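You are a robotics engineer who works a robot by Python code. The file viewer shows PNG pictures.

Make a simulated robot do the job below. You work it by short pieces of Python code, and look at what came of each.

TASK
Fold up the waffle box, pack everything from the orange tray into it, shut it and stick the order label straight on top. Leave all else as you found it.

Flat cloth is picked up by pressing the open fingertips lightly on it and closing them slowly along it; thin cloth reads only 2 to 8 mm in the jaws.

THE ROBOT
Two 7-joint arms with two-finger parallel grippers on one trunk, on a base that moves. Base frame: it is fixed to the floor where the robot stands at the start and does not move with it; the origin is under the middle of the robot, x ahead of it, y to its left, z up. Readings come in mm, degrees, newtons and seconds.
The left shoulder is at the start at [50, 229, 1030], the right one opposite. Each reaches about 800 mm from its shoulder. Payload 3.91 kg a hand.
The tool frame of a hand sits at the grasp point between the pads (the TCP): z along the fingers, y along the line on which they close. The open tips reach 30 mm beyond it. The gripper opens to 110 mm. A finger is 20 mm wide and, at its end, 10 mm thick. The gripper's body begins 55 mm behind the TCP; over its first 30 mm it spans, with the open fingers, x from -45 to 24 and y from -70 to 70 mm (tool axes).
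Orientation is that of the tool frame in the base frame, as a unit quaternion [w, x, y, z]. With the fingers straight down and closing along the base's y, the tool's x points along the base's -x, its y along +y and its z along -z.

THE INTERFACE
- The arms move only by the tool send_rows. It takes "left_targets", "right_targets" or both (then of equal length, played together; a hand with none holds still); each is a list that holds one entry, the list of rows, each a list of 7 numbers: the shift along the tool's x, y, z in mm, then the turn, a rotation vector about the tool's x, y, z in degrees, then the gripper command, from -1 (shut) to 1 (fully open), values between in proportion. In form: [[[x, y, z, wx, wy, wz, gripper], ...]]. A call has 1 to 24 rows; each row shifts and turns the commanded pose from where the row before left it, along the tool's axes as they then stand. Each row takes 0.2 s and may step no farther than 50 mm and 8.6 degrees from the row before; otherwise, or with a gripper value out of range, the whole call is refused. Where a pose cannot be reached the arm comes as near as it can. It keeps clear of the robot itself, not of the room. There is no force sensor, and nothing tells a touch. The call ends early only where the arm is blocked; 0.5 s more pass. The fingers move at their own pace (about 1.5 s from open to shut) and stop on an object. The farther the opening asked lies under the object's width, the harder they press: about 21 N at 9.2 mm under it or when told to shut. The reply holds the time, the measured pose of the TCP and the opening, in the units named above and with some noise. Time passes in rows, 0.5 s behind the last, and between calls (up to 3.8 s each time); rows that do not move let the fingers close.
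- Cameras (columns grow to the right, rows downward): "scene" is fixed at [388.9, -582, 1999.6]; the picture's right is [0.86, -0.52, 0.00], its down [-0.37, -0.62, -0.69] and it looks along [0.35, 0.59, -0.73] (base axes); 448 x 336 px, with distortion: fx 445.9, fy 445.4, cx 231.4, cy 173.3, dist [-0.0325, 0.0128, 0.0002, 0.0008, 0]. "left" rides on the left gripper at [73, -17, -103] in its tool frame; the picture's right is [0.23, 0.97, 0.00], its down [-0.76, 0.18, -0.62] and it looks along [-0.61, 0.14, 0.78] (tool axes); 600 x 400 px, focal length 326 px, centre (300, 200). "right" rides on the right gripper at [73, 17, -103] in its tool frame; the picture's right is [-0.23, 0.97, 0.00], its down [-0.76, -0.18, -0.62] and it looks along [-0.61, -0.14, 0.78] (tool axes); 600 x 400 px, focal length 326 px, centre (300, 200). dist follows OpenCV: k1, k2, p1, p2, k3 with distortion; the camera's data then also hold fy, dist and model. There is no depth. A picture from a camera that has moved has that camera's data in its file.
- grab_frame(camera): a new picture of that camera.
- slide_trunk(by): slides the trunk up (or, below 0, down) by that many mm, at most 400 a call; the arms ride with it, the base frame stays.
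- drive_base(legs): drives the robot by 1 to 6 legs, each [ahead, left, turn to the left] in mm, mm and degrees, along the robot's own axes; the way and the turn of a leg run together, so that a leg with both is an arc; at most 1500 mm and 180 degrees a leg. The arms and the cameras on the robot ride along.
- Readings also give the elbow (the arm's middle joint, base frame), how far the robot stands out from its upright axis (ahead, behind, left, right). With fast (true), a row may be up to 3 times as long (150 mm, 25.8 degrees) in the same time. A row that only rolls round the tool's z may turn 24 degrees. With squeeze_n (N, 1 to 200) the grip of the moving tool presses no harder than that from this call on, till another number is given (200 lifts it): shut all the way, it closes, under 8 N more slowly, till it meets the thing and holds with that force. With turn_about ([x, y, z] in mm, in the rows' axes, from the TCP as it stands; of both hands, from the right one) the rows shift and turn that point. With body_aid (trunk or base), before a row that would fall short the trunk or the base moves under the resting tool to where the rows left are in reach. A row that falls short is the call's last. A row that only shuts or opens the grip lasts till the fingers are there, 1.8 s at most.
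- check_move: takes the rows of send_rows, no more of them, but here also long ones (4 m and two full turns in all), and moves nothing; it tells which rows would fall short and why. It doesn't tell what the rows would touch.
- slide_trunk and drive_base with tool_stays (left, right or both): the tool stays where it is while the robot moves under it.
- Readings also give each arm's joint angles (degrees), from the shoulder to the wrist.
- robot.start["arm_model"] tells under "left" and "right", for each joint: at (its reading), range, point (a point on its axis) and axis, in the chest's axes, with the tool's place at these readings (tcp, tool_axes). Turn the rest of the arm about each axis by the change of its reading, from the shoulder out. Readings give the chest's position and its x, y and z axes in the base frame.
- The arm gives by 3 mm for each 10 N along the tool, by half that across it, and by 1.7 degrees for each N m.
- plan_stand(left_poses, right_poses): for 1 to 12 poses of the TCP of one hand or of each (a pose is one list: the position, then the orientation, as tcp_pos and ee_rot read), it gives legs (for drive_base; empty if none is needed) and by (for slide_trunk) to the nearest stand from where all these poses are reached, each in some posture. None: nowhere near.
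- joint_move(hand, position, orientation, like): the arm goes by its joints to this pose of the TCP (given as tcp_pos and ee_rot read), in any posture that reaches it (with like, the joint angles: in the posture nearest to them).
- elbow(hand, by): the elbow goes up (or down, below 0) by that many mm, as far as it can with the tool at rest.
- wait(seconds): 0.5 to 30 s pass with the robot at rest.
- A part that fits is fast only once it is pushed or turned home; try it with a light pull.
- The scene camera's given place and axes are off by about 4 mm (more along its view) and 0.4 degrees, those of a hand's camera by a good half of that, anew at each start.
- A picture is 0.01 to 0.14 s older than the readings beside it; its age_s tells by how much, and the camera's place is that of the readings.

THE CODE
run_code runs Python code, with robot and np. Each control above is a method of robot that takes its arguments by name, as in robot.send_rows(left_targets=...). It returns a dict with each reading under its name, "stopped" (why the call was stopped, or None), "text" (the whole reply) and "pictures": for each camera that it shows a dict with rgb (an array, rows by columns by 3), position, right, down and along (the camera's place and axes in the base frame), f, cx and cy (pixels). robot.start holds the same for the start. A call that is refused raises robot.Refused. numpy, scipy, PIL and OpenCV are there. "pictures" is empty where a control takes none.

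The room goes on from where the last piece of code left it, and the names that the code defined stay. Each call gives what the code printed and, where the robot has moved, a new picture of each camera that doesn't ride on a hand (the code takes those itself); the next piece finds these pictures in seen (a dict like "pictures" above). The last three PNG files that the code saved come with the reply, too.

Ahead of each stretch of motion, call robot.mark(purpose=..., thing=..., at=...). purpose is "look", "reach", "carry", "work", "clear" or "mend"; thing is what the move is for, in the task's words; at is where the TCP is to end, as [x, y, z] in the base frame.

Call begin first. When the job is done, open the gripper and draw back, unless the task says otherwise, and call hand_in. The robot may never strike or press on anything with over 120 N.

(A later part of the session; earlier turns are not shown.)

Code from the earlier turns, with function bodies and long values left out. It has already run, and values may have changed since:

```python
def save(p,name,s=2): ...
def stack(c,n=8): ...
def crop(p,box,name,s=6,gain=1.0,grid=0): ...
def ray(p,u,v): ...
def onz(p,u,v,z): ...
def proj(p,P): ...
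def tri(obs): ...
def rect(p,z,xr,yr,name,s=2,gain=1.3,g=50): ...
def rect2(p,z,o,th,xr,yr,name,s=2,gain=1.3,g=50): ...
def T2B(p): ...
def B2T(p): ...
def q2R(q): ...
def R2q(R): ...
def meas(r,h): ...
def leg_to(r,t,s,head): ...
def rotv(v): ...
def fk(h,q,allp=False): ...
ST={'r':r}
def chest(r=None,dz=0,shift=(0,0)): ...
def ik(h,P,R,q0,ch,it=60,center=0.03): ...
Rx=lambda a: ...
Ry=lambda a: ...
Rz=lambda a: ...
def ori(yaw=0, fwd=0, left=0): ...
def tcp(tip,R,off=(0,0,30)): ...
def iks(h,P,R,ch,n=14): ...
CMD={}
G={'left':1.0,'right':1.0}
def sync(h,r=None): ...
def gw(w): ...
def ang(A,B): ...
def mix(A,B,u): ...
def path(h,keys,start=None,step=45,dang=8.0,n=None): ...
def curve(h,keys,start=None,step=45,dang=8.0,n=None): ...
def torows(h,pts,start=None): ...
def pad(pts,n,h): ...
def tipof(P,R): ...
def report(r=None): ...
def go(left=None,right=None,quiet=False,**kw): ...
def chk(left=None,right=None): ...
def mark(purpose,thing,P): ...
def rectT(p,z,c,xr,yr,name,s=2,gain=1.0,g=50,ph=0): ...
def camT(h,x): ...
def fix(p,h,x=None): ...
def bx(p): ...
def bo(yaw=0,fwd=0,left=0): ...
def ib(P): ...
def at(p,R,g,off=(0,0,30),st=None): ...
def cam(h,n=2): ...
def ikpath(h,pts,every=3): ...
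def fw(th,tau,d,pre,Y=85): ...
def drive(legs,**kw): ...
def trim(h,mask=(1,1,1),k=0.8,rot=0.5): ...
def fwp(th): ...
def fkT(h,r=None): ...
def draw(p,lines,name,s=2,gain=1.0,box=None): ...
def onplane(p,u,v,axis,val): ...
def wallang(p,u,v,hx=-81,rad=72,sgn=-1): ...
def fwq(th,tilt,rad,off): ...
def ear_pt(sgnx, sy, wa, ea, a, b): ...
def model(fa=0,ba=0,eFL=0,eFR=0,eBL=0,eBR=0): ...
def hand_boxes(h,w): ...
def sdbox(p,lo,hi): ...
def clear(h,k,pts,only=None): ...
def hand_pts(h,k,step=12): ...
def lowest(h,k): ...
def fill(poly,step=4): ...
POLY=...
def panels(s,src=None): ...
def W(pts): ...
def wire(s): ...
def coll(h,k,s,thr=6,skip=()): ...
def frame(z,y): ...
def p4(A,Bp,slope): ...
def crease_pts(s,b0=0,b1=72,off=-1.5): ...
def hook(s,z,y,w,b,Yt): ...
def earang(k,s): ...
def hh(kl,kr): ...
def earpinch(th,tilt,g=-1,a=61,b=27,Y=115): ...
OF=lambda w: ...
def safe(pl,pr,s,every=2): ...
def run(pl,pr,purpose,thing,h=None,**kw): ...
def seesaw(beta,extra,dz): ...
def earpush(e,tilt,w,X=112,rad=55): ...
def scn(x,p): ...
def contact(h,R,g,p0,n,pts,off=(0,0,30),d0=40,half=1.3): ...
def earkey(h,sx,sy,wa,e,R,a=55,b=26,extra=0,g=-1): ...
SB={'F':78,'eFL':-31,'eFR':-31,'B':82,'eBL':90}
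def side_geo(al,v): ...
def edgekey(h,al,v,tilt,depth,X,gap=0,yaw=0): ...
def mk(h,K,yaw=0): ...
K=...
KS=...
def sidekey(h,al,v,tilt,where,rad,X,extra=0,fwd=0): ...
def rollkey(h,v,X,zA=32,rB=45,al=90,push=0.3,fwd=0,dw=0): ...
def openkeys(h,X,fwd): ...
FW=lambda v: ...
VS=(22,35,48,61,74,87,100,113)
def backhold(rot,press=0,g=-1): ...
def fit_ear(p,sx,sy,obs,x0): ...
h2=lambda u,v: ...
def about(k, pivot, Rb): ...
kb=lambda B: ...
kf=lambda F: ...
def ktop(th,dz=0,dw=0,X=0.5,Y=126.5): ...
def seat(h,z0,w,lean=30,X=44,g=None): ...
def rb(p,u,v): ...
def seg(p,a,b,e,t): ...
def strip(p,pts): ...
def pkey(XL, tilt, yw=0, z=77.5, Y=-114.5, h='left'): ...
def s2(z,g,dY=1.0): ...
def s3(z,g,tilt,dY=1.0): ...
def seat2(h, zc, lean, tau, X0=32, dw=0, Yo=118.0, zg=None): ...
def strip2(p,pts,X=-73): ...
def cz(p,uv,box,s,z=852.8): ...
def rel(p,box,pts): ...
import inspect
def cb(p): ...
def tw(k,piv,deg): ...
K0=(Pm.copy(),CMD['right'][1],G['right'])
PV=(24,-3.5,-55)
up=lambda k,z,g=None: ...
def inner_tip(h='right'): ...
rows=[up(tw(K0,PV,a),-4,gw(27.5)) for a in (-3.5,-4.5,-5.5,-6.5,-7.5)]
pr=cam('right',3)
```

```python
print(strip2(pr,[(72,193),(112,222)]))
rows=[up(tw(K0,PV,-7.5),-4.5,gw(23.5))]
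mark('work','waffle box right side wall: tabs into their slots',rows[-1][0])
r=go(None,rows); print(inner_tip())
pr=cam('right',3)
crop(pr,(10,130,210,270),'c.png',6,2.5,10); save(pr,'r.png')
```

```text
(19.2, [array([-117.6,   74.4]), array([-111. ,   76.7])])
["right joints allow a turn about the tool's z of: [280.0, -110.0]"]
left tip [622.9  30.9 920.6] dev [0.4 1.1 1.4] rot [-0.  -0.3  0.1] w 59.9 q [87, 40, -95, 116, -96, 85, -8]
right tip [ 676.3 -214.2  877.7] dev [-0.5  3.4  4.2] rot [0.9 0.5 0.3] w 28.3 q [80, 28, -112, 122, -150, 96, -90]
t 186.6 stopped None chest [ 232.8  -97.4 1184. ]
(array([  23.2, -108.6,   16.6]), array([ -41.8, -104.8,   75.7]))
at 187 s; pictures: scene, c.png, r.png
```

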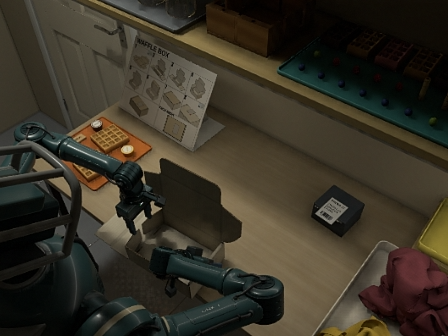

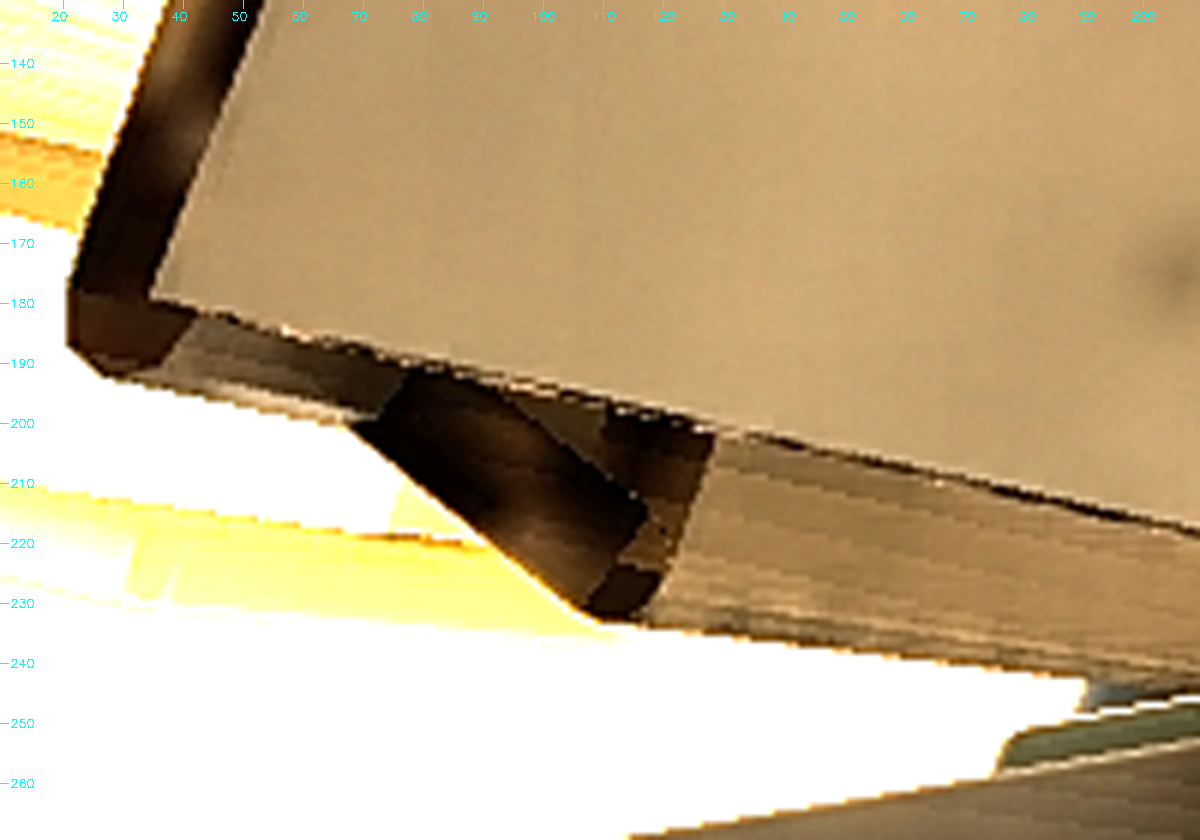

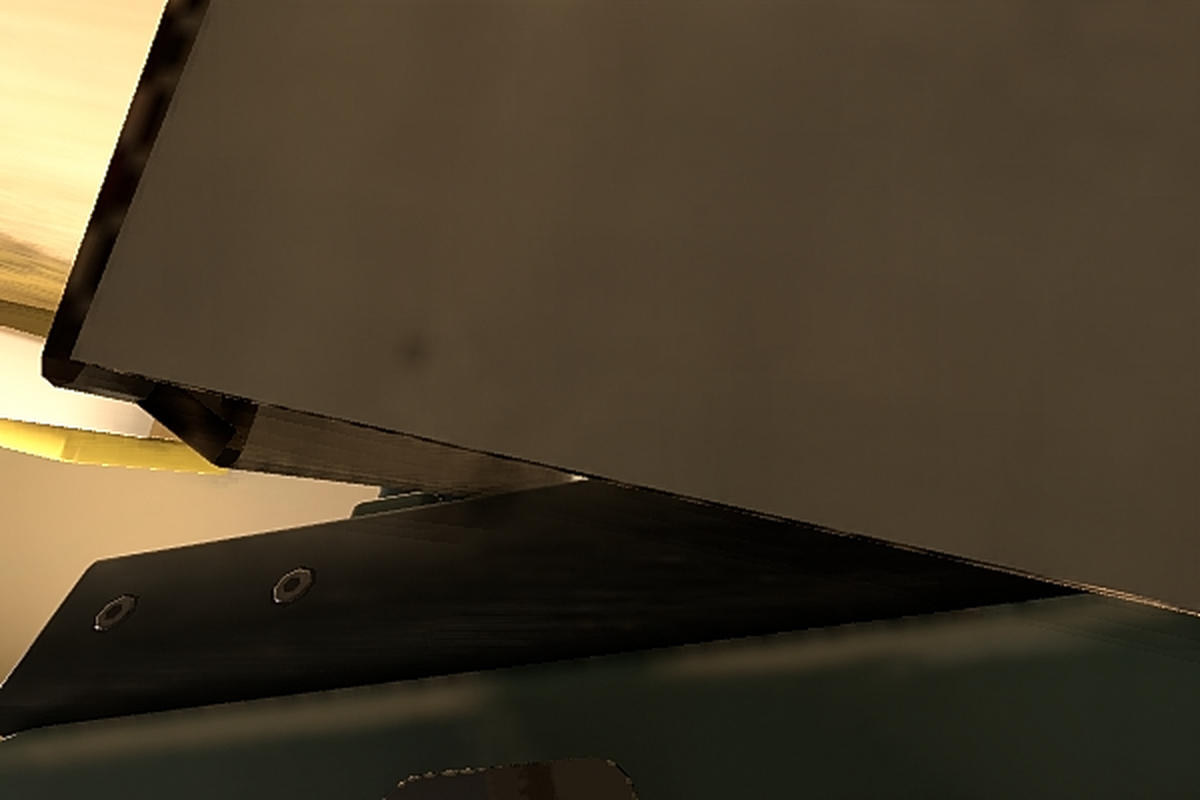

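```python
kk=tw(K0,PV,-7.5)
rows=[up(kk,-7,gw(23.5)),up(kk,-10,gw(23.5)),up(kk,-12,gw(26.6)),up(kk,-14.5,gw(26.6))]
mark('work','waffle box right side wall: tabs into their slots',rows[-1][0])
r=go(None,rows); print(inner_tip())
pr=cam('right',3)
crop(pr,(10,130,210,270),'c.png',6,2.5,10); save(pr,'r.png')
```

```text
["right joints allow a turn about the tool's z of: [270.0, -110.0]"]
left tip [622.9  30.9 920.6] dev [0.3 1.1 1.4] rot [-0.1 -0.5  0.2] w 59.9 q [87, 40, -95, 116, -96, 85, -8]
right tip [ 677.3 -214.5  875.9] dev [ 0.5  3.2 12.4] rot [ 1.   0.5 -0.1] w 29.5 q [80, 28, -112, 122, -151, 96, -90]
t 187.6 stopped None chest [ 230.8  -98.6 1184.7]
(array([  24.2, -108.4,   14.6]), array([ -40.7, -104.7,   73.9]))
at 188 s; pictures: scene, c.png, r.png
```

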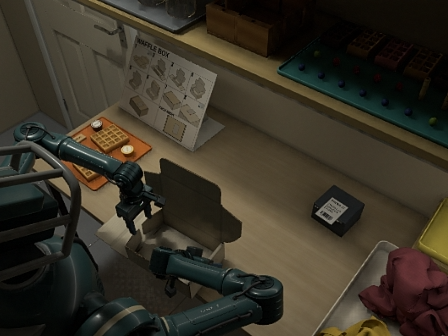

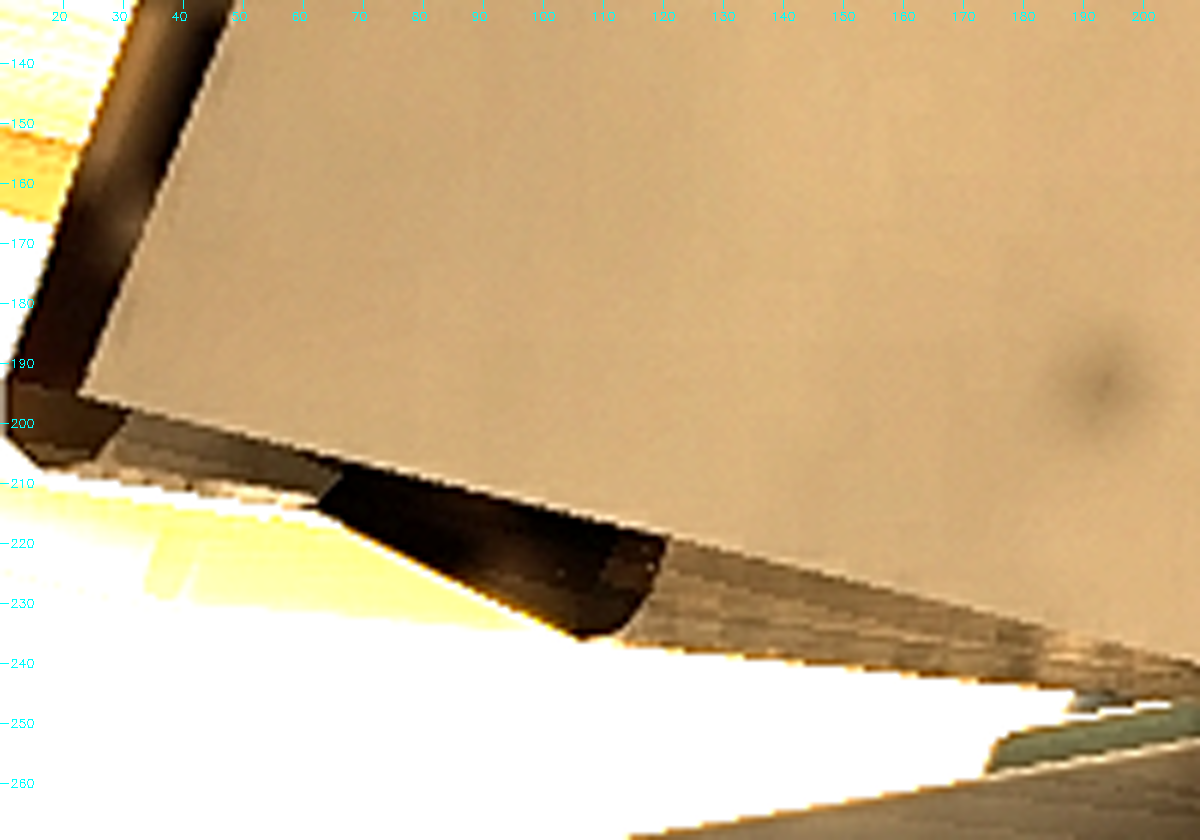

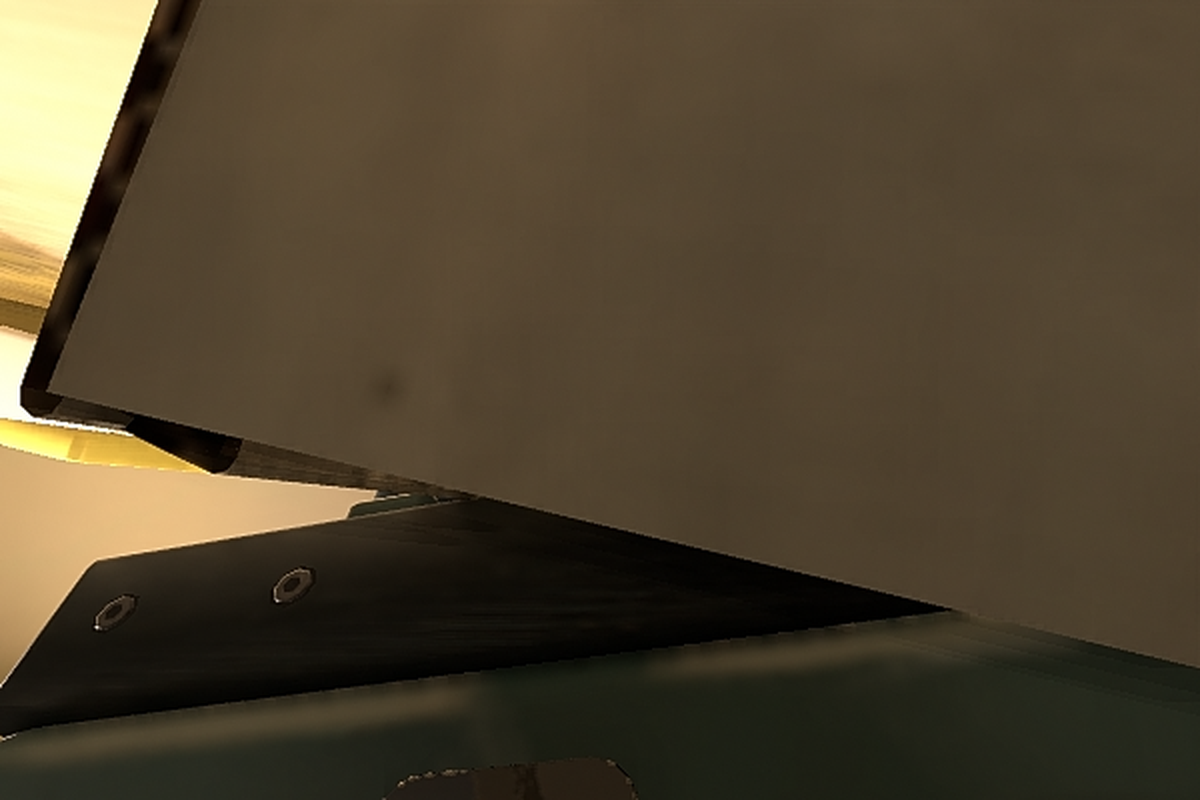

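```python
print(strip2(pr,[(61,214),(107,236)]))
rows=[up(kk,-15.5,gw(30)),up(kk,-17,gw(30))]
mark('work','waffle box right side wall: tabs into their slots',rows[-1][0])
r=go(None,rows); print(inner_tip())
pr=cam('right',3)
crop(pr,(0,130,200,270),'c.png',6,2.5,10); save(pr,'r.png'); pl=cam('left',2); save(pl,'l.png')
```

```text
(9.3, [array([-118.2,   74.6]), array([-110.9,   75.8])])
["right joints allow a turn about the tool's z of: [270.0, -110.0]"]
left tip [622.8  31.  920.6] dev [0.3 1.2 1.4] rot [-0.  -0.3  0.2] w 59.9 q [87, 40, -95, 116, -96, 85, -8]
right tip [ 674.6 -215.5  873.1] dev [-1.9  2.4 12.3] rot [0.2 1.3 0.1] w 31.9 q [80, 27, -112, 121, -150, 96, -91]
t 188.4 stopped None chest [ 230.9  -98.4 1184.5]
(array([  21.2, -108.2,   11.3]), array([ -42.9, -105.1,   72. ]))
at 188 s; pictures: scene, c.png, r.png, l.png
```

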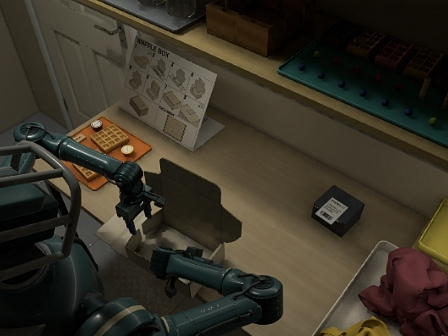

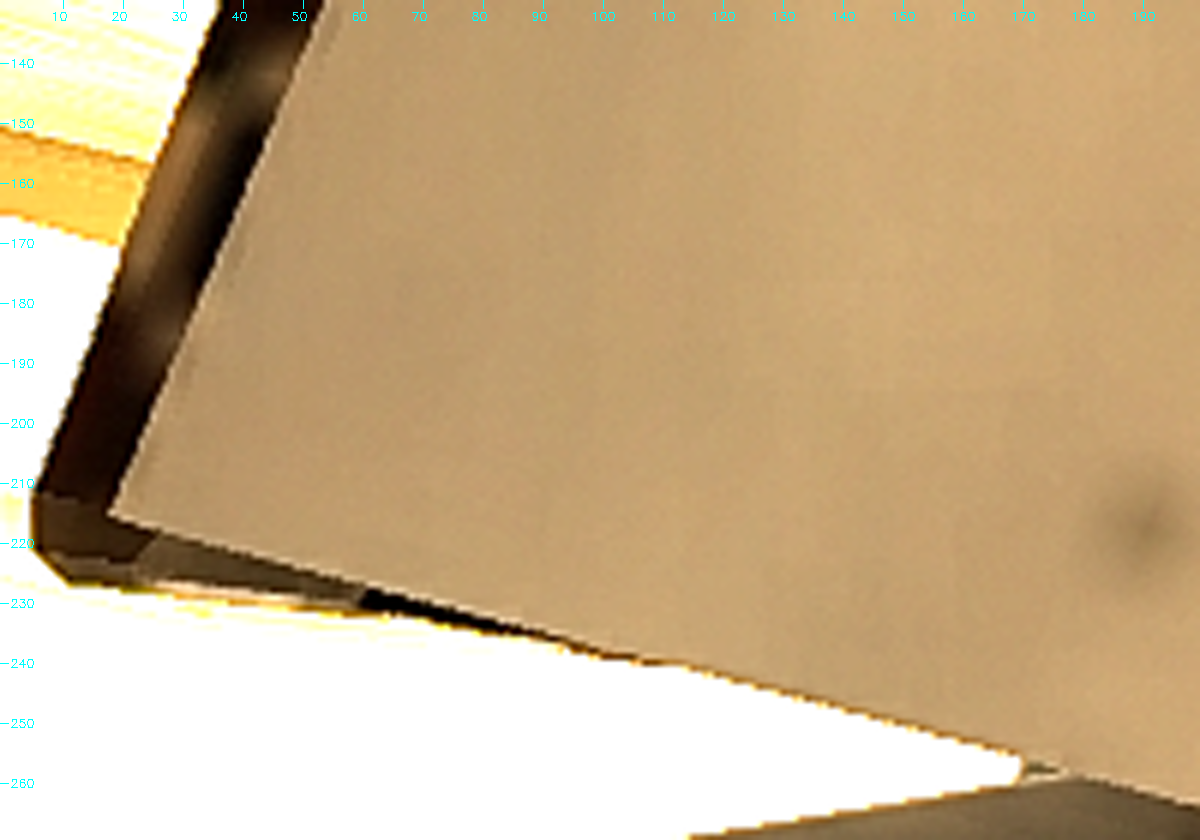

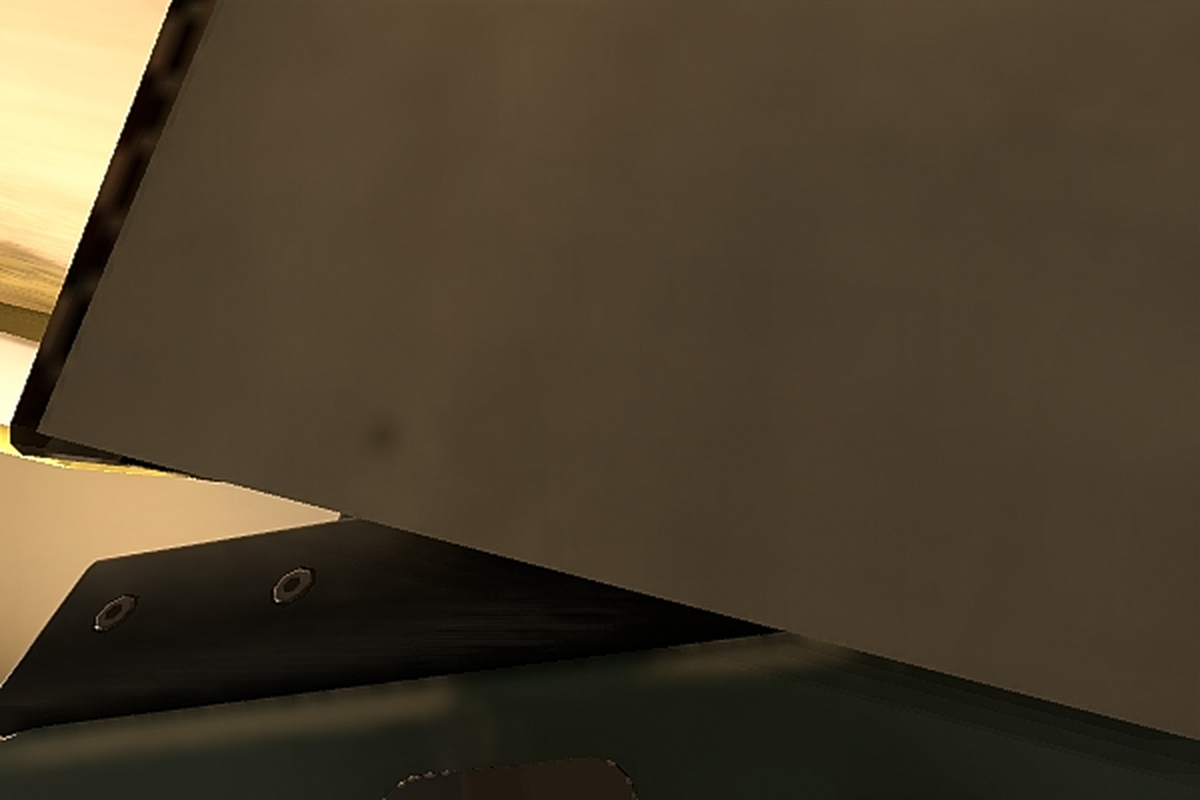

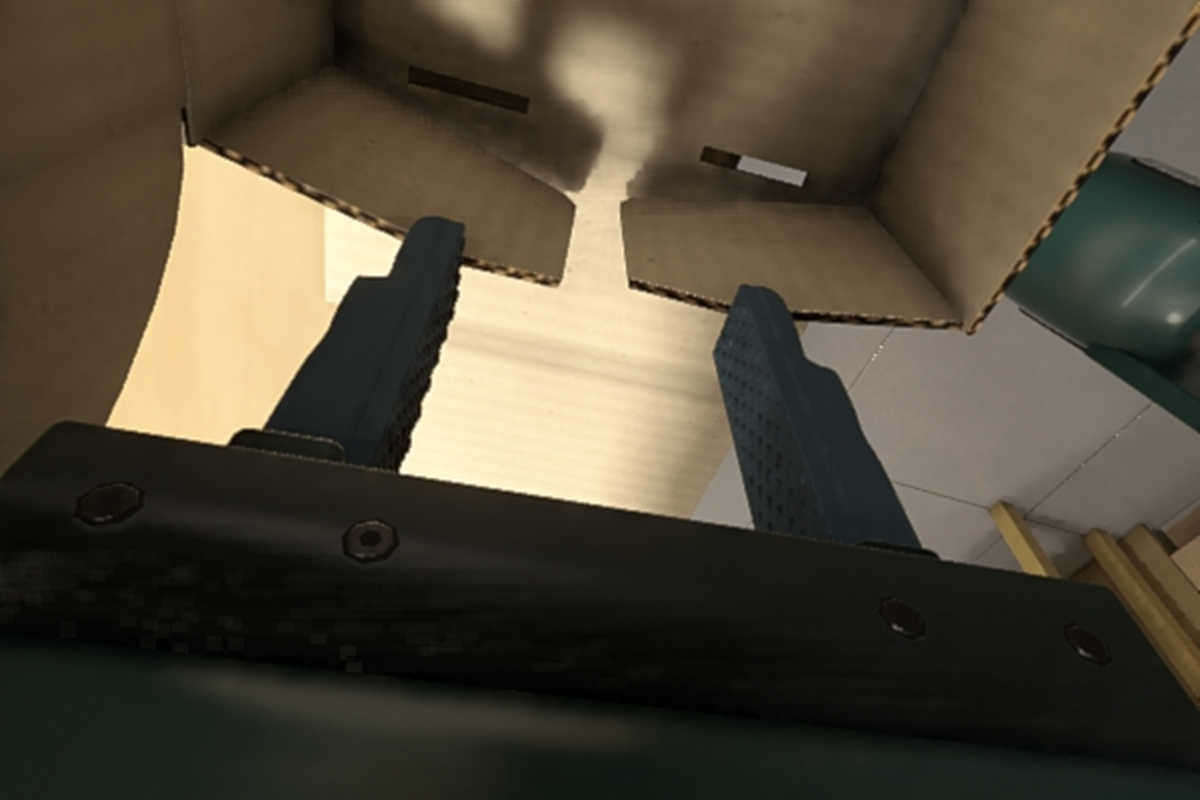

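```python
Pm,Rm=meas(ST['r'],'right'); K1=(Pm.copy(),CMD['right'][1],gw(44))
k1=up(K1,-5,gw(36)); k2=up(K1,2.5,gw(44))
k3=at([36,-114.5,30],bo(0,30,0),gw(44))
pr_=[k1,k2]+curve('right',[k3],start=k2,step=20,dang=7)
for k in pr_: print(ib(tipof(k[0],k[1])).round(1), lowest('right',k), coll('right',k,SB,1.5))
r=run(None,pr_,'clear','waffle box right side wall')
pr=cam('right',3); ps=cam('scene',3)
save(pr,'r.png'); draw(ps,wire(SB),'s.png',5,1.8,(80,130,280,320))
```

```text
[  29.6 -120.6   18.6] {'f+': 1.9, 'f-': 19.5, 'body': 37.7, 'wrist': 66.6, 'cam': 35.5, 'brk': 72.7} {'base': {'f+': 1.2}, 'F': {'wrist': -1.7}, 'eFR': {'body': -1.0}, 'oR': {'f-': -1.0, 'body': -2.1}, 'iR': {'body': -3.7}}
[  29.6 -120.6   26.1] {'f+': 7.9, 'f-': 28.5, 'body': 45.2, 'wrist': 74.1, 'cam': 43.0, 'brk': 80.2} {'iR': {'body': 1.3}}
[  31.2 -119.3   26.7] {'f+': 11.6, 'f-': 27.2, 'body': 57.0, 'wrist': 86.3, 'cam': 54.3, 'brk': 91.3} {}
[  32.9 -117.8   27.5] {'f+': 15.7, 'f-': 26.2, 'body': 68.8, 'wrist': 98.0, 'cam': 65.7, 'brk': 102.1} {}
[  34.4 -116.2   28.6] {'f+': 20.1, 'f-': 25.4, 'body': 80.3, 'wrist': 109.4, 'cam': 77.0, 'brk': 112.3} {}
[  36.  -114.5   30. ] {'f+': 25.0, 'f-': 25.0, 'body': 91.6, 'wrist': 120.1, 'cam': 88.2, 'brk': 122.0} {}
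["right joints allow a turn about the tool's z of: [310.0, -110.0]"]
left tip [622.9  31.  920.6] dev [0.4 1.1 1.4] rot [ 0.2 -0.3  0.3] w 59.9 q [87, 40, -94, 116, -95, 85, -8]
right tip [ 681.5 -207.7  879.7] dev [ 0.6  1.2 -0.4] rot [-0.  -0.2 -0.3] w 44.1 q [81, 40, -104, 123, -138, 74, -92]
t 190.0 stopped None chest [ 232.7  -98.1 1182. ]
at 190 s; pictures: scene, r.png, s.png
```

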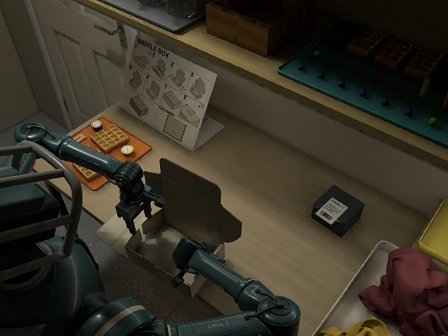

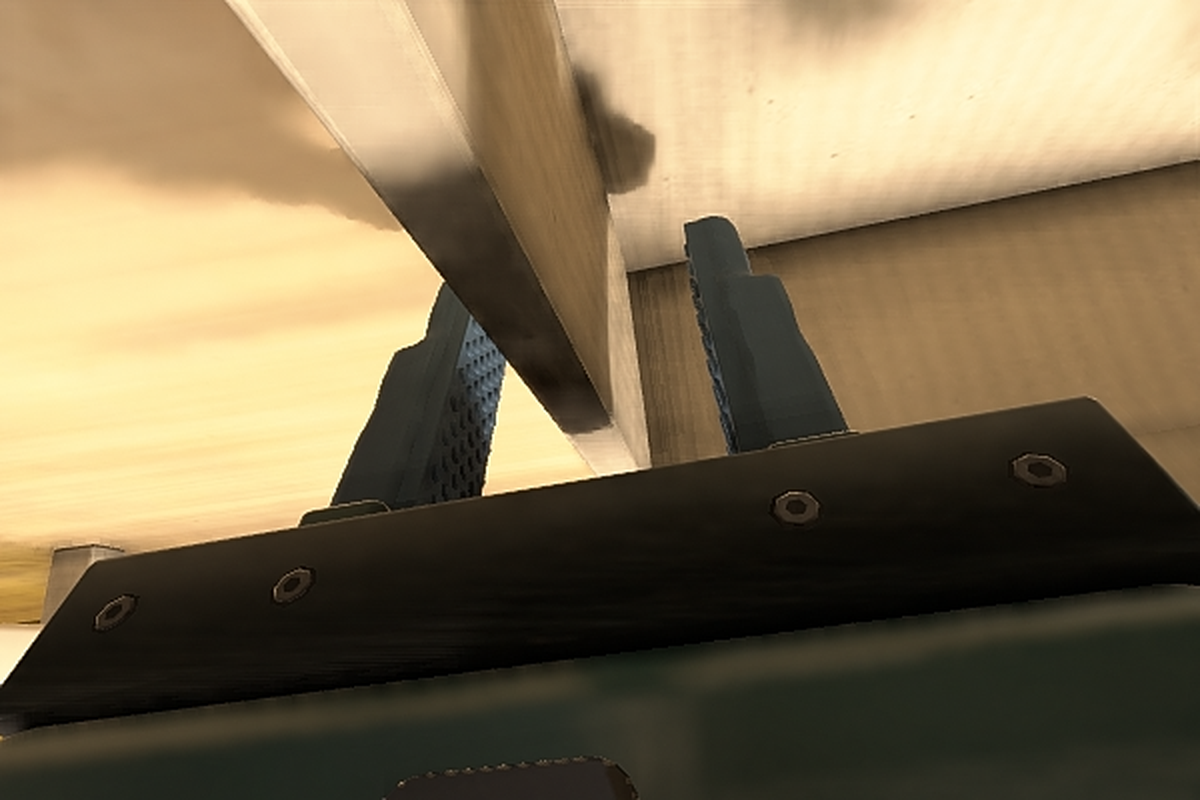

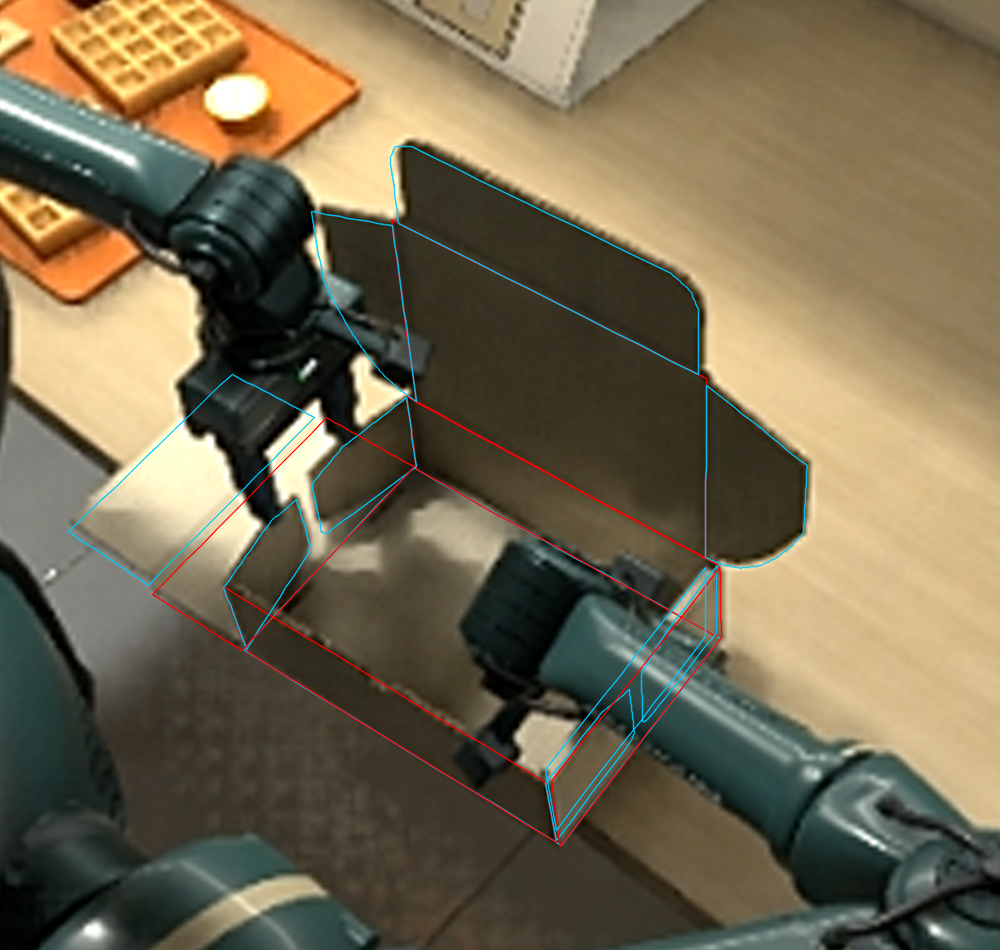

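```python
for uv in [(225,0),(450,285),(595,470)]: print('outer',onplane(pr,*h2(*uv),2,73.3).round(1))
for uv in [(408,0),(612,425)]: print('inner',onplane(pr,*h2(*uv),2,73.5).round(1))
for uv in [(556,0),(610,205),(628,270)]: print('foot',onplane(pr,*h2(*uv),2,2.8).round(1))
for uv in [(628,272),(1195,162)]: print('back',onplane(pr,*h2(*uv),2,2.8).round(1))
pl=cam('left',3)
for n,uv in dict(s1a=(409,66),s1b=(529,99),s1c=(526,114),s1d=(408,82),s2a=(704,146),s2b=(807,172),s2c=(802,187),s2d=(700,161),cB=(335,64),cF=(870,199),cF2=(968,0)).items(): print(n,onplane(pl,*h2(*uv),2,2.8).round(1))
for n,uv in dict(e1=(325,210),e2=(327,300)).items(): print(n,onplane(pl,*h2(*uv),2,2.8).round(1))
for n,uv in dict(t1=(740,165),t2=(735,440),t3=(697,515)).items(): print(n,onplane(pl,*h2(*uv),2,1).round(1))
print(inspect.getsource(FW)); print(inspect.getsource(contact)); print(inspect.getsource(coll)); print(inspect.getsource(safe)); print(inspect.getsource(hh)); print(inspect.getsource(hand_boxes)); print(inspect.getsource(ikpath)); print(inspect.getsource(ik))
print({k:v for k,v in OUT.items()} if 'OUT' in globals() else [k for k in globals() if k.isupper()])
```

```text
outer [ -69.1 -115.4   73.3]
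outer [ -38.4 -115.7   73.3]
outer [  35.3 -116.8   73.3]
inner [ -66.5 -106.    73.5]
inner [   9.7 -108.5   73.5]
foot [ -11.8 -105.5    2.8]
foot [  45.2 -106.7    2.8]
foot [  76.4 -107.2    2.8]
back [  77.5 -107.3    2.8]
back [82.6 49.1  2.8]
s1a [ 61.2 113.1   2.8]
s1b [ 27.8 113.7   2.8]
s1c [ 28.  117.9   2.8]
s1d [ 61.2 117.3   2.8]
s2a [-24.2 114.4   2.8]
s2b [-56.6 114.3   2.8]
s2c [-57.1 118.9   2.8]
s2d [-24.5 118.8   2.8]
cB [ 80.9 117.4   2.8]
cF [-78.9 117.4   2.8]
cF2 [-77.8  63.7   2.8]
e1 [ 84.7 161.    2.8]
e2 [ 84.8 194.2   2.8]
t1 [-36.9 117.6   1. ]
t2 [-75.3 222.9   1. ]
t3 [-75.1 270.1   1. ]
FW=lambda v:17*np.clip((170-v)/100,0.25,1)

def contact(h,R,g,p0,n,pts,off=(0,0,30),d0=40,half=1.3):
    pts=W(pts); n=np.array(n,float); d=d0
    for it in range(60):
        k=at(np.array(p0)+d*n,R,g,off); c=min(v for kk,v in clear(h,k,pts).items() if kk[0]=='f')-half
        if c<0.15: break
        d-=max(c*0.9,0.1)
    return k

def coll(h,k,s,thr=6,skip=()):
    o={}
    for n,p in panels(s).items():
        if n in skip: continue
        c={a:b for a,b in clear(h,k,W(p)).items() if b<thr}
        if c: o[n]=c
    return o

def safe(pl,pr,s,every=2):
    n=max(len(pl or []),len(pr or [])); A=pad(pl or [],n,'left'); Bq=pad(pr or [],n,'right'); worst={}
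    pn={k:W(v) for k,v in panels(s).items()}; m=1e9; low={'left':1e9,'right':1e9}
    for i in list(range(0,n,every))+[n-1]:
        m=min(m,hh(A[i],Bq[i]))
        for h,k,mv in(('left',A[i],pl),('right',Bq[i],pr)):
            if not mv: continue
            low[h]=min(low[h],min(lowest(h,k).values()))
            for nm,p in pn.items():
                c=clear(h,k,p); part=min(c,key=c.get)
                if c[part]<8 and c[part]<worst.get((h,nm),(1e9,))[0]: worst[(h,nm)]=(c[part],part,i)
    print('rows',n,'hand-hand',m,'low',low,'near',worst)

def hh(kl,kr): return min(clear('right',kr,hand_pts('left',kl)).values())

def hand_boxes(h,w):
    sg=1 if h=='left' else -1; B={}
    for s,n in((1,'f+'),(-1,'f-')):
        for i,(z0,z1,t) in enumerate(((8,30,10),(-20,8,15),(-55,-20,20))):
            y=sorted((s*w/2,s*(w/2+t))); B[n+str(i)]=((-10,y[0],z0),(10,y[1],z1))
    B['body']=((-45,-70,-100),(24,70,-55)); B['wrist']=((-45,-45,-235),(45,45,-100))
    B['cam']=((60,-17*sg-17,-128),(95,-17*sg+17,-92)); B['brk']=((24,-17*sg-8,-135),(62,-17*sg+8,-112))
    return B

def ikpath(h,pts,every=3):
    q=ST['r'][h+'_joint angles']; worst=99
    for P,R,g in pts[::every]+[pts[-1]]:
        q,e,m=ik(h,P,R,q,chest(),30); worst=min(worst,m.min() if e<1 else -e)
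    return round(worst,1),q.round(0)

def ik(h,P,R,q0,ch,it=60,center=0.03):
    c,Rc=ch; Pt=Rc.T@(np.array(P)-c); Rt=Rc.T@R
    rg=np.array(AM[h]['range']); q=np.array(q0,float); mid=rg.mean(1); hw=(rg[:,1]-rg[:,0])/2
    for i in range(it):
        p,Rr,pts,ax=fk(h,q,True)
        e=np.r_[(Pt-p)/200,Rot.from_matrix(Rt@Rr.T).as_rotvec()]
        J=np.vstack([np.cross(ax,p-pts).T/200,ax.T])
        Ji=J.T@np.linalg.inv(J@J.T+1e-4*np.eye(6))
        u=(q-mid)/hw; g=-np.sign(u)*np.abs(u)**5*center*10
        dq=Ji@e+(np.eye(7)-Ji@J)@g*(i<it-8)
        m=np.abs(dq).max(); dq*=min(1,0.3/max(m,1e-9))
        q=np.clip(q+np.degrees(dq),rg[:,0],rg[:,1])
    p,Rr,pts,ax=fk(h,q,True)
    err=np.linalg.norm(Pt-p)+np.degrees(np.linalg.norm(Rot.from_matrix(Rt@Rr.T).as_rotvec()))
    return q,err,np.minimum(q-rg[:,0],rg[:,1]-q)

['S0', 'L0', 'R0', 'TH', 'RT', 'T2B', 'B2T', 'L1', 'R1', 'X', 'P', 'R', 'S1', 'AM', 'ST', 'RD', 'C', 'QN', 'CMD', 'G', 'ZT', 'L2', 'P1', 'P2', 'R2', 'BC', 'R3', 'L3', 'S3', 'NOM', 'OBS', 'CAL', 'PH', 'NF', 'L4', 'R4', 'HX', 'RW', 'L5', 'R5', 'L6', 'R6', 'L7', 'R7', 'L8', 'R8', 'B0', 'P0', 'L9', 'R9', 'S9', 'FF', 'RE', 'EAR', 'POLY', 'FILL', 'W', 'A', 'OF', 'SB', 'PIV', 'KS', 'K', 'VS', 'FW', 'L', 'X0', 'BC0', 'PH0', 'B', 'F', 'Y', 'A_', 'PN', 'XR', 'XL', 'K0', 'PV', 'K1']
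at 190 s; pictures: none, as the robot has not moved
```

```python
BC=bx([-0.7,4.0,0]); PH=5.1; print(BC)
print('KS',KS if not isinstance(KS[0][0],np.ndarray) else [ib(tipof(k[0],k[1])).round(0) for k in KS]); print('VS',VS)
try: print([ (ib(tipof(k[0],k[1])).round(0),round((k[2]+1)*55)) for k in K])
except Exception as e: print(K)
for h in('left','right'):
    P,R=meas(ST['r'],h); print(h,ib(tipof(P,R)).round(1),ib(tipof(*CMD[h])).round(1))
print(POLY)
```

```text
[631.92488447 -94.83554423 850.        ]
KS [(0, 0, 32, 'e', 17, -65), (4, 4, 33, 'e', 18, -65), (10, 10, 35, 'e', 19, -65), (18, 17, 39, 'e', 21, -62), (26, 21, 43, 'i', 44, -52), (34, 20, 50, 'i', 24, -36), (43, 12, 58, 'i', 4, -18), (53, 4, 66, 'o', 68, 0), (60, 1, 70, 'o', 67, 8), (68, 0, 74, 'o', 66, 14), (78, 0, 78, 'o', 65, 18), (89, 0, 80, 'o', 65, 20)]
VS (22, 35, 48, 61, 74, 87, 100, 113)
(89.5, 0, 80, 'o', 65, 20)
left [  2.2 126.2  70.6] [  1.5 125.   69.2]
right [  39.3 -116.9   29.7] [  38.6 -117.9   30. ]
{'ear': [(0, 3), (73, 3), (77, 7), (77, 56), (52, 68), (0, 71)], 'wall': [(-115, 0), (115, 0), (115, 72), (-115, 72)], 'lid': [(-107, 0), (107, 0), (107, 159), (-107, 159)], 'wing': [(0, 1), (12, 3), (24, 9), (37, 21), (48, 37), (57, 54), (64, 72), (64, 130), (0, 154)], 'tuck': [(-102, 0), (102, 0), (102, 50), (97, 62), (85, 68), (-85, 68), (-97, 62), (-102, 50)], 'out': [(0, -82), (73, -82), (73, 82), (0, 82)], 'inn': [(0, -78), (70, -76), (70, 76), (0, 78)], 'base': [(-81, -118), (81, -118), (81, 118), (-81, 118)]}
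at 190 s; pictures: none, as the robot has not moved
```

```python
Rr=bo(0,30,0)
pr_=[at([38,-115.7,25],Rr,gw(20)),at([38,-115.7,23],Rr,gw(14)),at([38,-115.7,23],Rr,-1)]
r=run(None,pr_,'reach','waffle box right side wall, to hold the box')
Rv=CMD['left'][1]; g=G['left']
ov=[at([1.3,y,69.3],Rv,g) for y in (118,109,100,95)]
kE=edgekey('left',0,0,32,17,-65,gap=10)
kEu=(kE[0]+[0,8,45],kE[1],-1)
mid=[at([-4,100,100],Rv,g),at([-35,170,125],bo(65,0,-8),0),at([-62,270,85],bo(20,0,-24),-1),kEu,kE]
tr=curve('left',mid,start=ov[-1],step=45,dang=8.3)
S1=dict(SB,eFL=55,eBL=55)
safe(tr,None,S1,1); print(ikpath('left',ov+tr,2), ib(tipof(*kE[:2])).round(1), lowest('left',kE))
```

```text
["right joints allow a turn about the tool's z of: [300.0, -110.0]"]
left tip [622.8  30.7 920.6] dev [0.3 0.8 1.4] rot [ 0.1 -0.3  0.1] w 59.6 q [87, 40, -94, 116, -95, 85, -8]
right tip [ 681.2 -207.2  874. ] dev [ 1.1 -0.3  1. ] rot [-0.3  0.1 -0.2] w 9.2 q [80, 39, -104, 122, -138, 75, -91]
t 191.2 stopped None chest [ 232.6  -98.3 1182. ]
rows 14 hand-hand 81.3 low {'left': -30.1, 'right': 1000000000.0} near {('left', 'iL'): (7.4, 'f-', 13)}
(np.float64(9.7), array([  35.,   85.,  -68.,  119.,  -78.,   46., -157.])) [-65.  276.5 -24.8] {'f+': -30.1, 'f-': -24.8, 'body': 10.2, 'wrist': 61.6, 'cam': 78.6, 'brk': 100.4}
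at 191 s; pictures: scene
```

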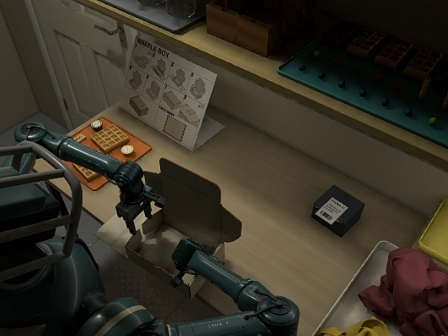

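```python
def liftkeys(h,KS):
    return [edgekey(h,al,v,t,r_,X) if w=='e' else sidekey(h,al,v,t,w,r_,X) for al,v,t,w,r_,X in KS]
LK=liftkeys('left',KS)
OK_=openkeys('left',17,FW(22))
RK=[rollkey('left',v,17,fwd=FW(v)) for v in (22,35,48,61,74,87,100,113,126,139,150,160,170,180)]
q=ST['r']['left_joint angles']
for k in (ov+tr)[::2]+[kE]+LK+OK_[::2]+RK+[seat2('left',81,40,15)]:
    q,e,m=ik('left',k[0],k[1],q,chest(),40)
    print(ib(tipof(k[0],k[1])).round(0),round((k[2]+1)*55),q.round(0),round(e,1),m.min().round(0),'hh',round(hh(k,(*CMD['right'],G['right']))),'low',min(lowest('left',k).values()))
```

```text
[  1. 118.  69.] 61 [  91.   38. -100.  115.  -93.   81.   -7.] 0.0 29.0 hh 77 low 69.3
[  1. 100.  69.] 61 [  92.   34. -101.  114.  -92.   81.   -5.] 0.0 30.0 hh 61 low 69.3
[ -6. 103. 104.] 55 [  97.   36. -100.  116.  -87.   82.   -7.] 0.0 28.0 hh 81 low 103.4
[-25. 144. 122.] 55 [ 97.  49. -96. 125. -86.  82. -25.] 0.0 19.0 hh 127 low 119.9
[-40. 186. 124.] 0 [ 91.  62. -89. 131. -86.  81. -47.] 0.0 13.0 hh 180 low 121.7
[-50. 224. 115.] 0 [ 80.  75. -81. 134. -86.  77. -73.] 0.0 10.0 hh 238 low 111.1
[-59. 257.  98.] 0 [  67.   86.  -73.  133.  -83.   70. -101.] 0.0 11.0 hh 274 low 93.1
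[-63. 276.  72.] 0 [  55.   91.  -69.  129.  -77.   61. -129.] 0.0 15.0 hh 300 low 67.1
[-64. 284.  17.] 0 [  41.   90.  -68.  123.  -73.   50. -157.] 0.0 15.0 hh 316 low 11.9
[-65. 276. -25.] 0 [  29.   85.  -62.  119.  -79.   46. -157.] 0.0 15.0 hh 308 low -30.1
[-65. 268. -20.] 0 [  24.   84.  -56.  121.  -81.   47. -154.] 0.0 18.0 hh 299 low -24.8
[-65. 266.  -5.] 0 [  20.   86.  -50.  122.  -78.   48. -154.] 0.0 18.0 hh 300 low -10.1
[-65. 261.  18.] 0 [  18.   88.  -45.  124.  -74.   49. -155.] 0.0 17.0 hh 298 low 11.8
[-62. 247.  44.] 0 [  16.   88.  -40.  125.  -68.   49. -157.] 0.0 15.0 hh 288 low 37.6
[-52. 231.  59.] 0 [   6.   84.  -27.  123.  -66.   52. -156.] 0.0 16.0 hh 271 low 51.9
[-36. 206.  60.] 0 [  -3.   61.   -6.  119.  -77.   69. -153.] 0.0 19.0 hh 246 low 52.6
[-18. 187.  54.] 0 [  -1.   49.   -5.  113.  -78.   75. -157.] 0.0 15.0 hh 228 low 39.5
[ -0. 167.  50.] 0 [   2.   40.   -4.  106.  -77.   78. -161.] 0.0 11.0 hh 211 low 20.4
[  8. 159.  55.] 0 [   3.   36.   -3.  104.  -76.   80. -163.] 0.0 9.0 hh 204 low 18.3
[ 14. 149.  60.] 0 [   4.   32.   -2.  102.  -76.   82. -164.] 0.0 8.0 hh 194 low 16.1
[ 18. 137.  64.] 0 [   5.   28.   -1.  100.  -75.   82. -165.] 0.0 7.0 hh 182 low 13.2
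[ 20. 122.  66.] 0 [   5.   26.   -2.   99.  -76.   82. -165.] 0.0 7.0 hh 168 low 12.3
[ 16. 124.  68.] 14 [  -8.   25.    2.  114.  -84.   64. -161.] 0.0 11.0 hh 164 low 13.5
[ 16. 121.  72.] 42 [  -8.   26.    1.  114.  -84.   63. -161.] 0.0 11.0 hh 158 low 17.1
[ 16. 116.  75.] 70 [  -7.   26.    0.  115.  -84.   62. -159.] 0.0 13.0 hh 150 low 20.8
[ 16. 113.  78.] 93 [  -7.   27.   -1.  116.  -84.   61. -159.] 0.0 13.0 hh 145 low 21.3
[ 16. 108.  76.] 91 [  -4.   38.   -9.  119.  -87.   52. -152.] 0.0 20.0 hh 134 low 22.5
[ 16. 103.  73.] 88 [   5.   52.  -23.  122.  -90.   41. -143.] 0.0 22.0 hh 124 low 22.9
[ 16. 100.  69.] 84 [  20.   61.  -42.  124.  -97.   34. -130.] 0.0 20.0 hh 116 low 23.4
[16. 97. 65.] 78 [  34.   63.  -56.  125. -106.   36. -118.] 0.0 19.0 hh 110 low 24.1
[16. 95. 59.] 72 [  45.   61.  -65.  125. -108.   42. -113.] 0.0 19.0 hh 108 low 24.9
[17. 95. 54.] 65 [  54.   59.  -72.  124. -109.   49. -110.] 0.0 20.0 hh 108 low 25.5
[17. 95. 48.] 57 [  62.   55.  -78.  123. -108.   56. -107.] 0.0 21.0 hh 112 low 26.2
[17. 97. 43.] 49 [  68.   51.  -83.  121. -107.   62. -105.] 0.0 23.0 hh 113 low 27.1
[ 17. 100.  38.] 40 [  75.   47.  -89.  118. -105.   68. -103.] 0.0 26.0 hh 103 low 28.3
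[ 17. 103.  35.] 32 [  79.   43.  -93.  116. -104.   72. -101.] 0.0 28.0 hh 96 low 29.4
[ 17. 107.  33.] 25 [  84.   38.  -99.  114. -103.   77.  -97.] 0.0 30.0 hh 87 low 30.7
[ 17. 110.  32.] 17 [  86.   36. -101.  113. -102.   79.  -96.] 0.0 31.0 hh 86 low 31.1
[ 17. 114.  32.] 9 [  86.   37. -101.  114. -103.   79.  -97.] 0.0 30.0 hh 90 low 31.3
[ 32. 118.  30.] 22 [  96.   19. -126.  125. -137.   90.  -63.] 0.0 19.0 hh 63 low 18.6
at 191 s; pictures: none, as the robot has not moved
```

```python
r=run(ov,None,'work','waffle box left ears')
r=run(tr,None,'reach','waffle box left side wall')
pl=cam('left',3); ps=cam('scene',3)
draw(pl,wire(S1),'l.png',2,1.0); draw(ps,wire(S1),'s.png',5,1.8,(80,130,280,320))
```

```text
["left joints allow a turn about the tool's z of: [160.0, -180.0]"]
left tip [626.2   1.3 920.7] dev [1.2 1.3 1.4] rot [ 0.2 -0.4  0.3] w 60.3 q [86, 34, -94, 113, -95, 86, -5]
right tip [ 681.4 -206.8  873.9] dev [1.3 0.  0.9] rot [-0.3 -0.   0. ] w 9.2 q [80, 39, -104, 122, -138, 75, -91]
t 192.4 stopped None chest [ 232.9  -98.1 1181.9]
["left joints allow a turn about the tool's z of: [10.0, -330.0]"]
left tip [545.1 173.8 823.7] dev [ 2.4 -0.9 -1.5] rot [-0.3  0.   0.1] w 0.2 q [62, 85, -97, 119, -76, 43, -158]
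right tip [ 679.8 -205.   873.2] dev [-0.2  1.6  0.3] rot [0.1 0.3 0. ] w 9.2 q [80, 39, -104, 122, -138, 75, -91]
t 195.6 stopped None chest [ 233.2  -98.  1182. ]
at 196 s; pictures: scene, l.png, s.png
```

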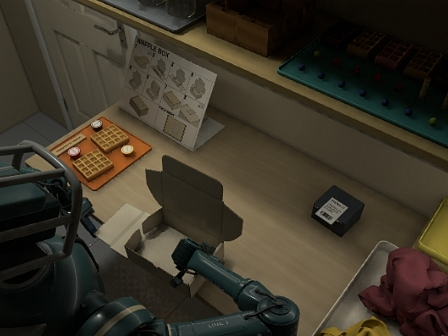

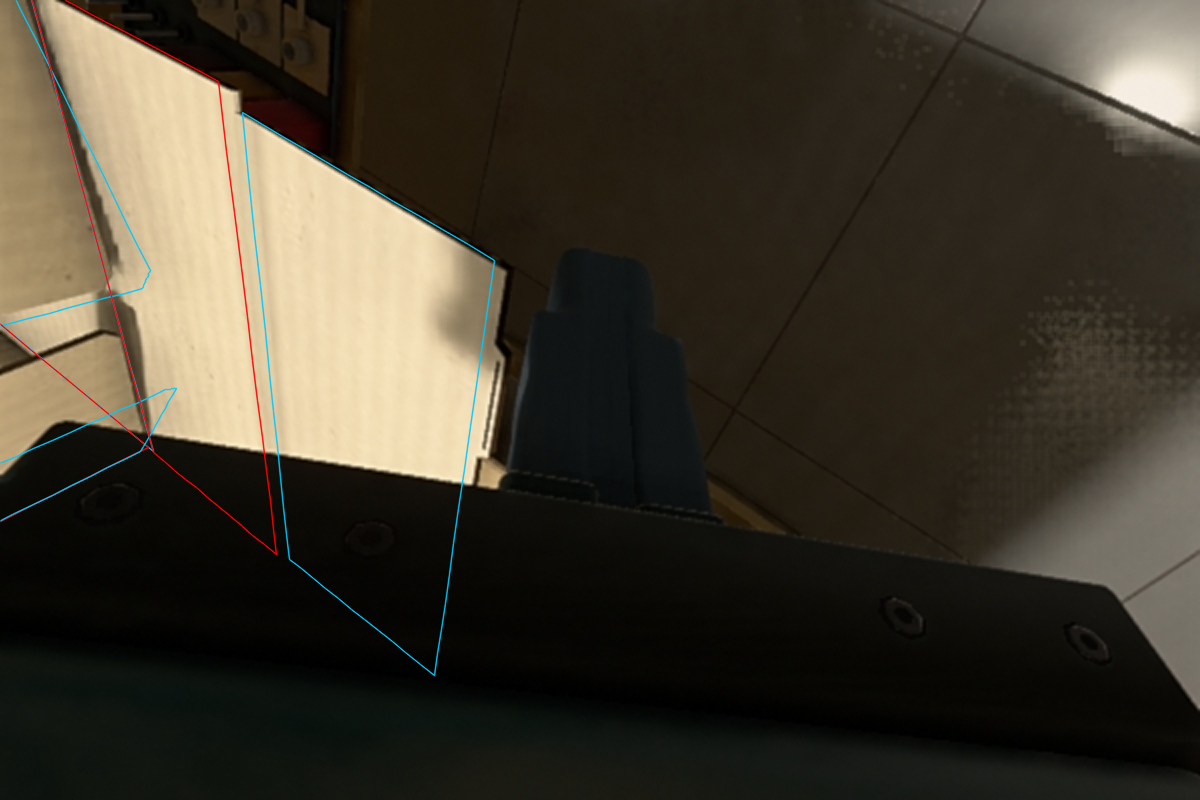

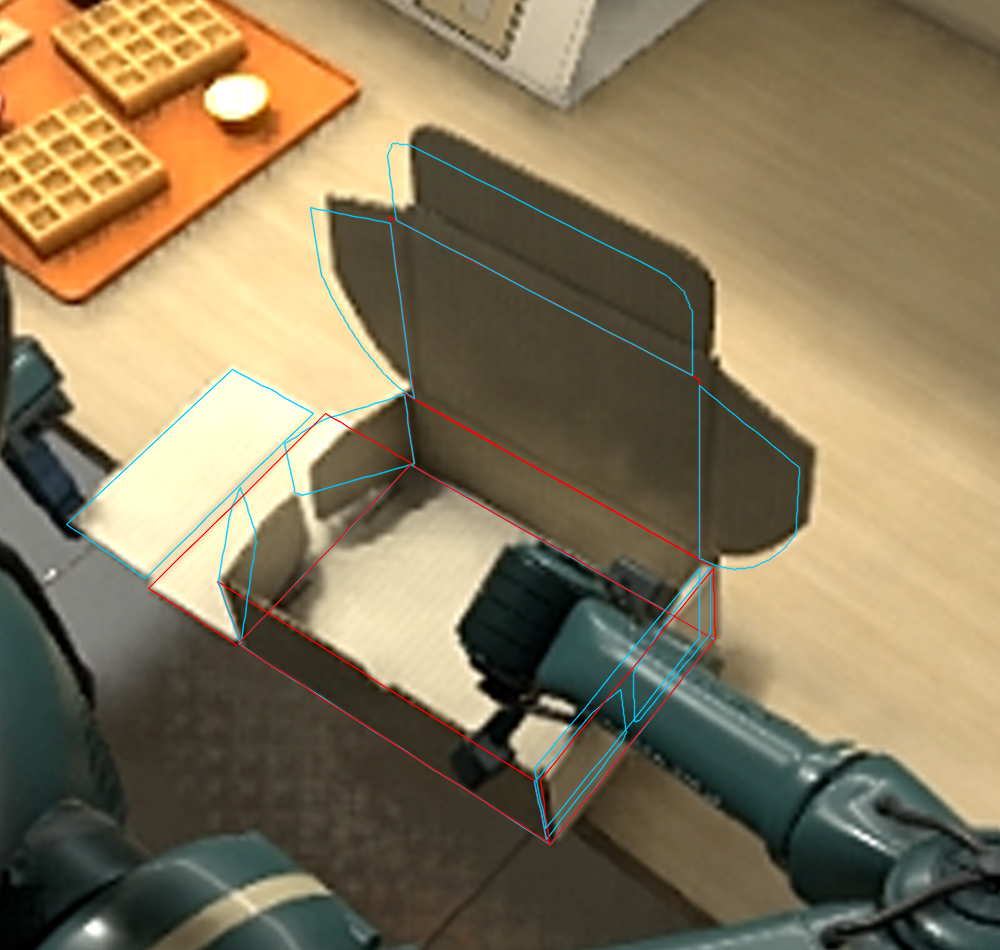

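```python
pl_=path('left',LK[:6],step=18,dang=6)
print(len(pl_))
r=run(pl_,None,'work','waffle box left side wall: fold up')
S2=dict(SB,F=86,B=86,eFL=80,eBL=80,oL=34,iL=20)
pl=cam('left',2); ps=cam('scene',3)
draw(pl,wire(S2),'l.png',2,1.0); draw(ps,wire(S2),'s.png',5,1.8,(80,130,280,320))
```

```text
10
["left joints allow a turn about the tool's z of: [0.0, -340.0]"]
left tip [579.2 109.7 910.3] dev [1.5 2.1 0. ] rot [ 0.1  0.1 -0. ] w 0.2 q [71, 83, -96, 119, -52, 44, -168]
right tip [ 682.1 -206.8  873.3] dev [2.1 0.2 0.3] rot [-0.3  0.1 -0.6] w 9.2 q [80, 39, -104, 122, -138, 75, -91]
t 198.1 stopped None chest [ 233.   -98.  1181.6]
at 198 s; pictures: scene, l.png, s.png
```

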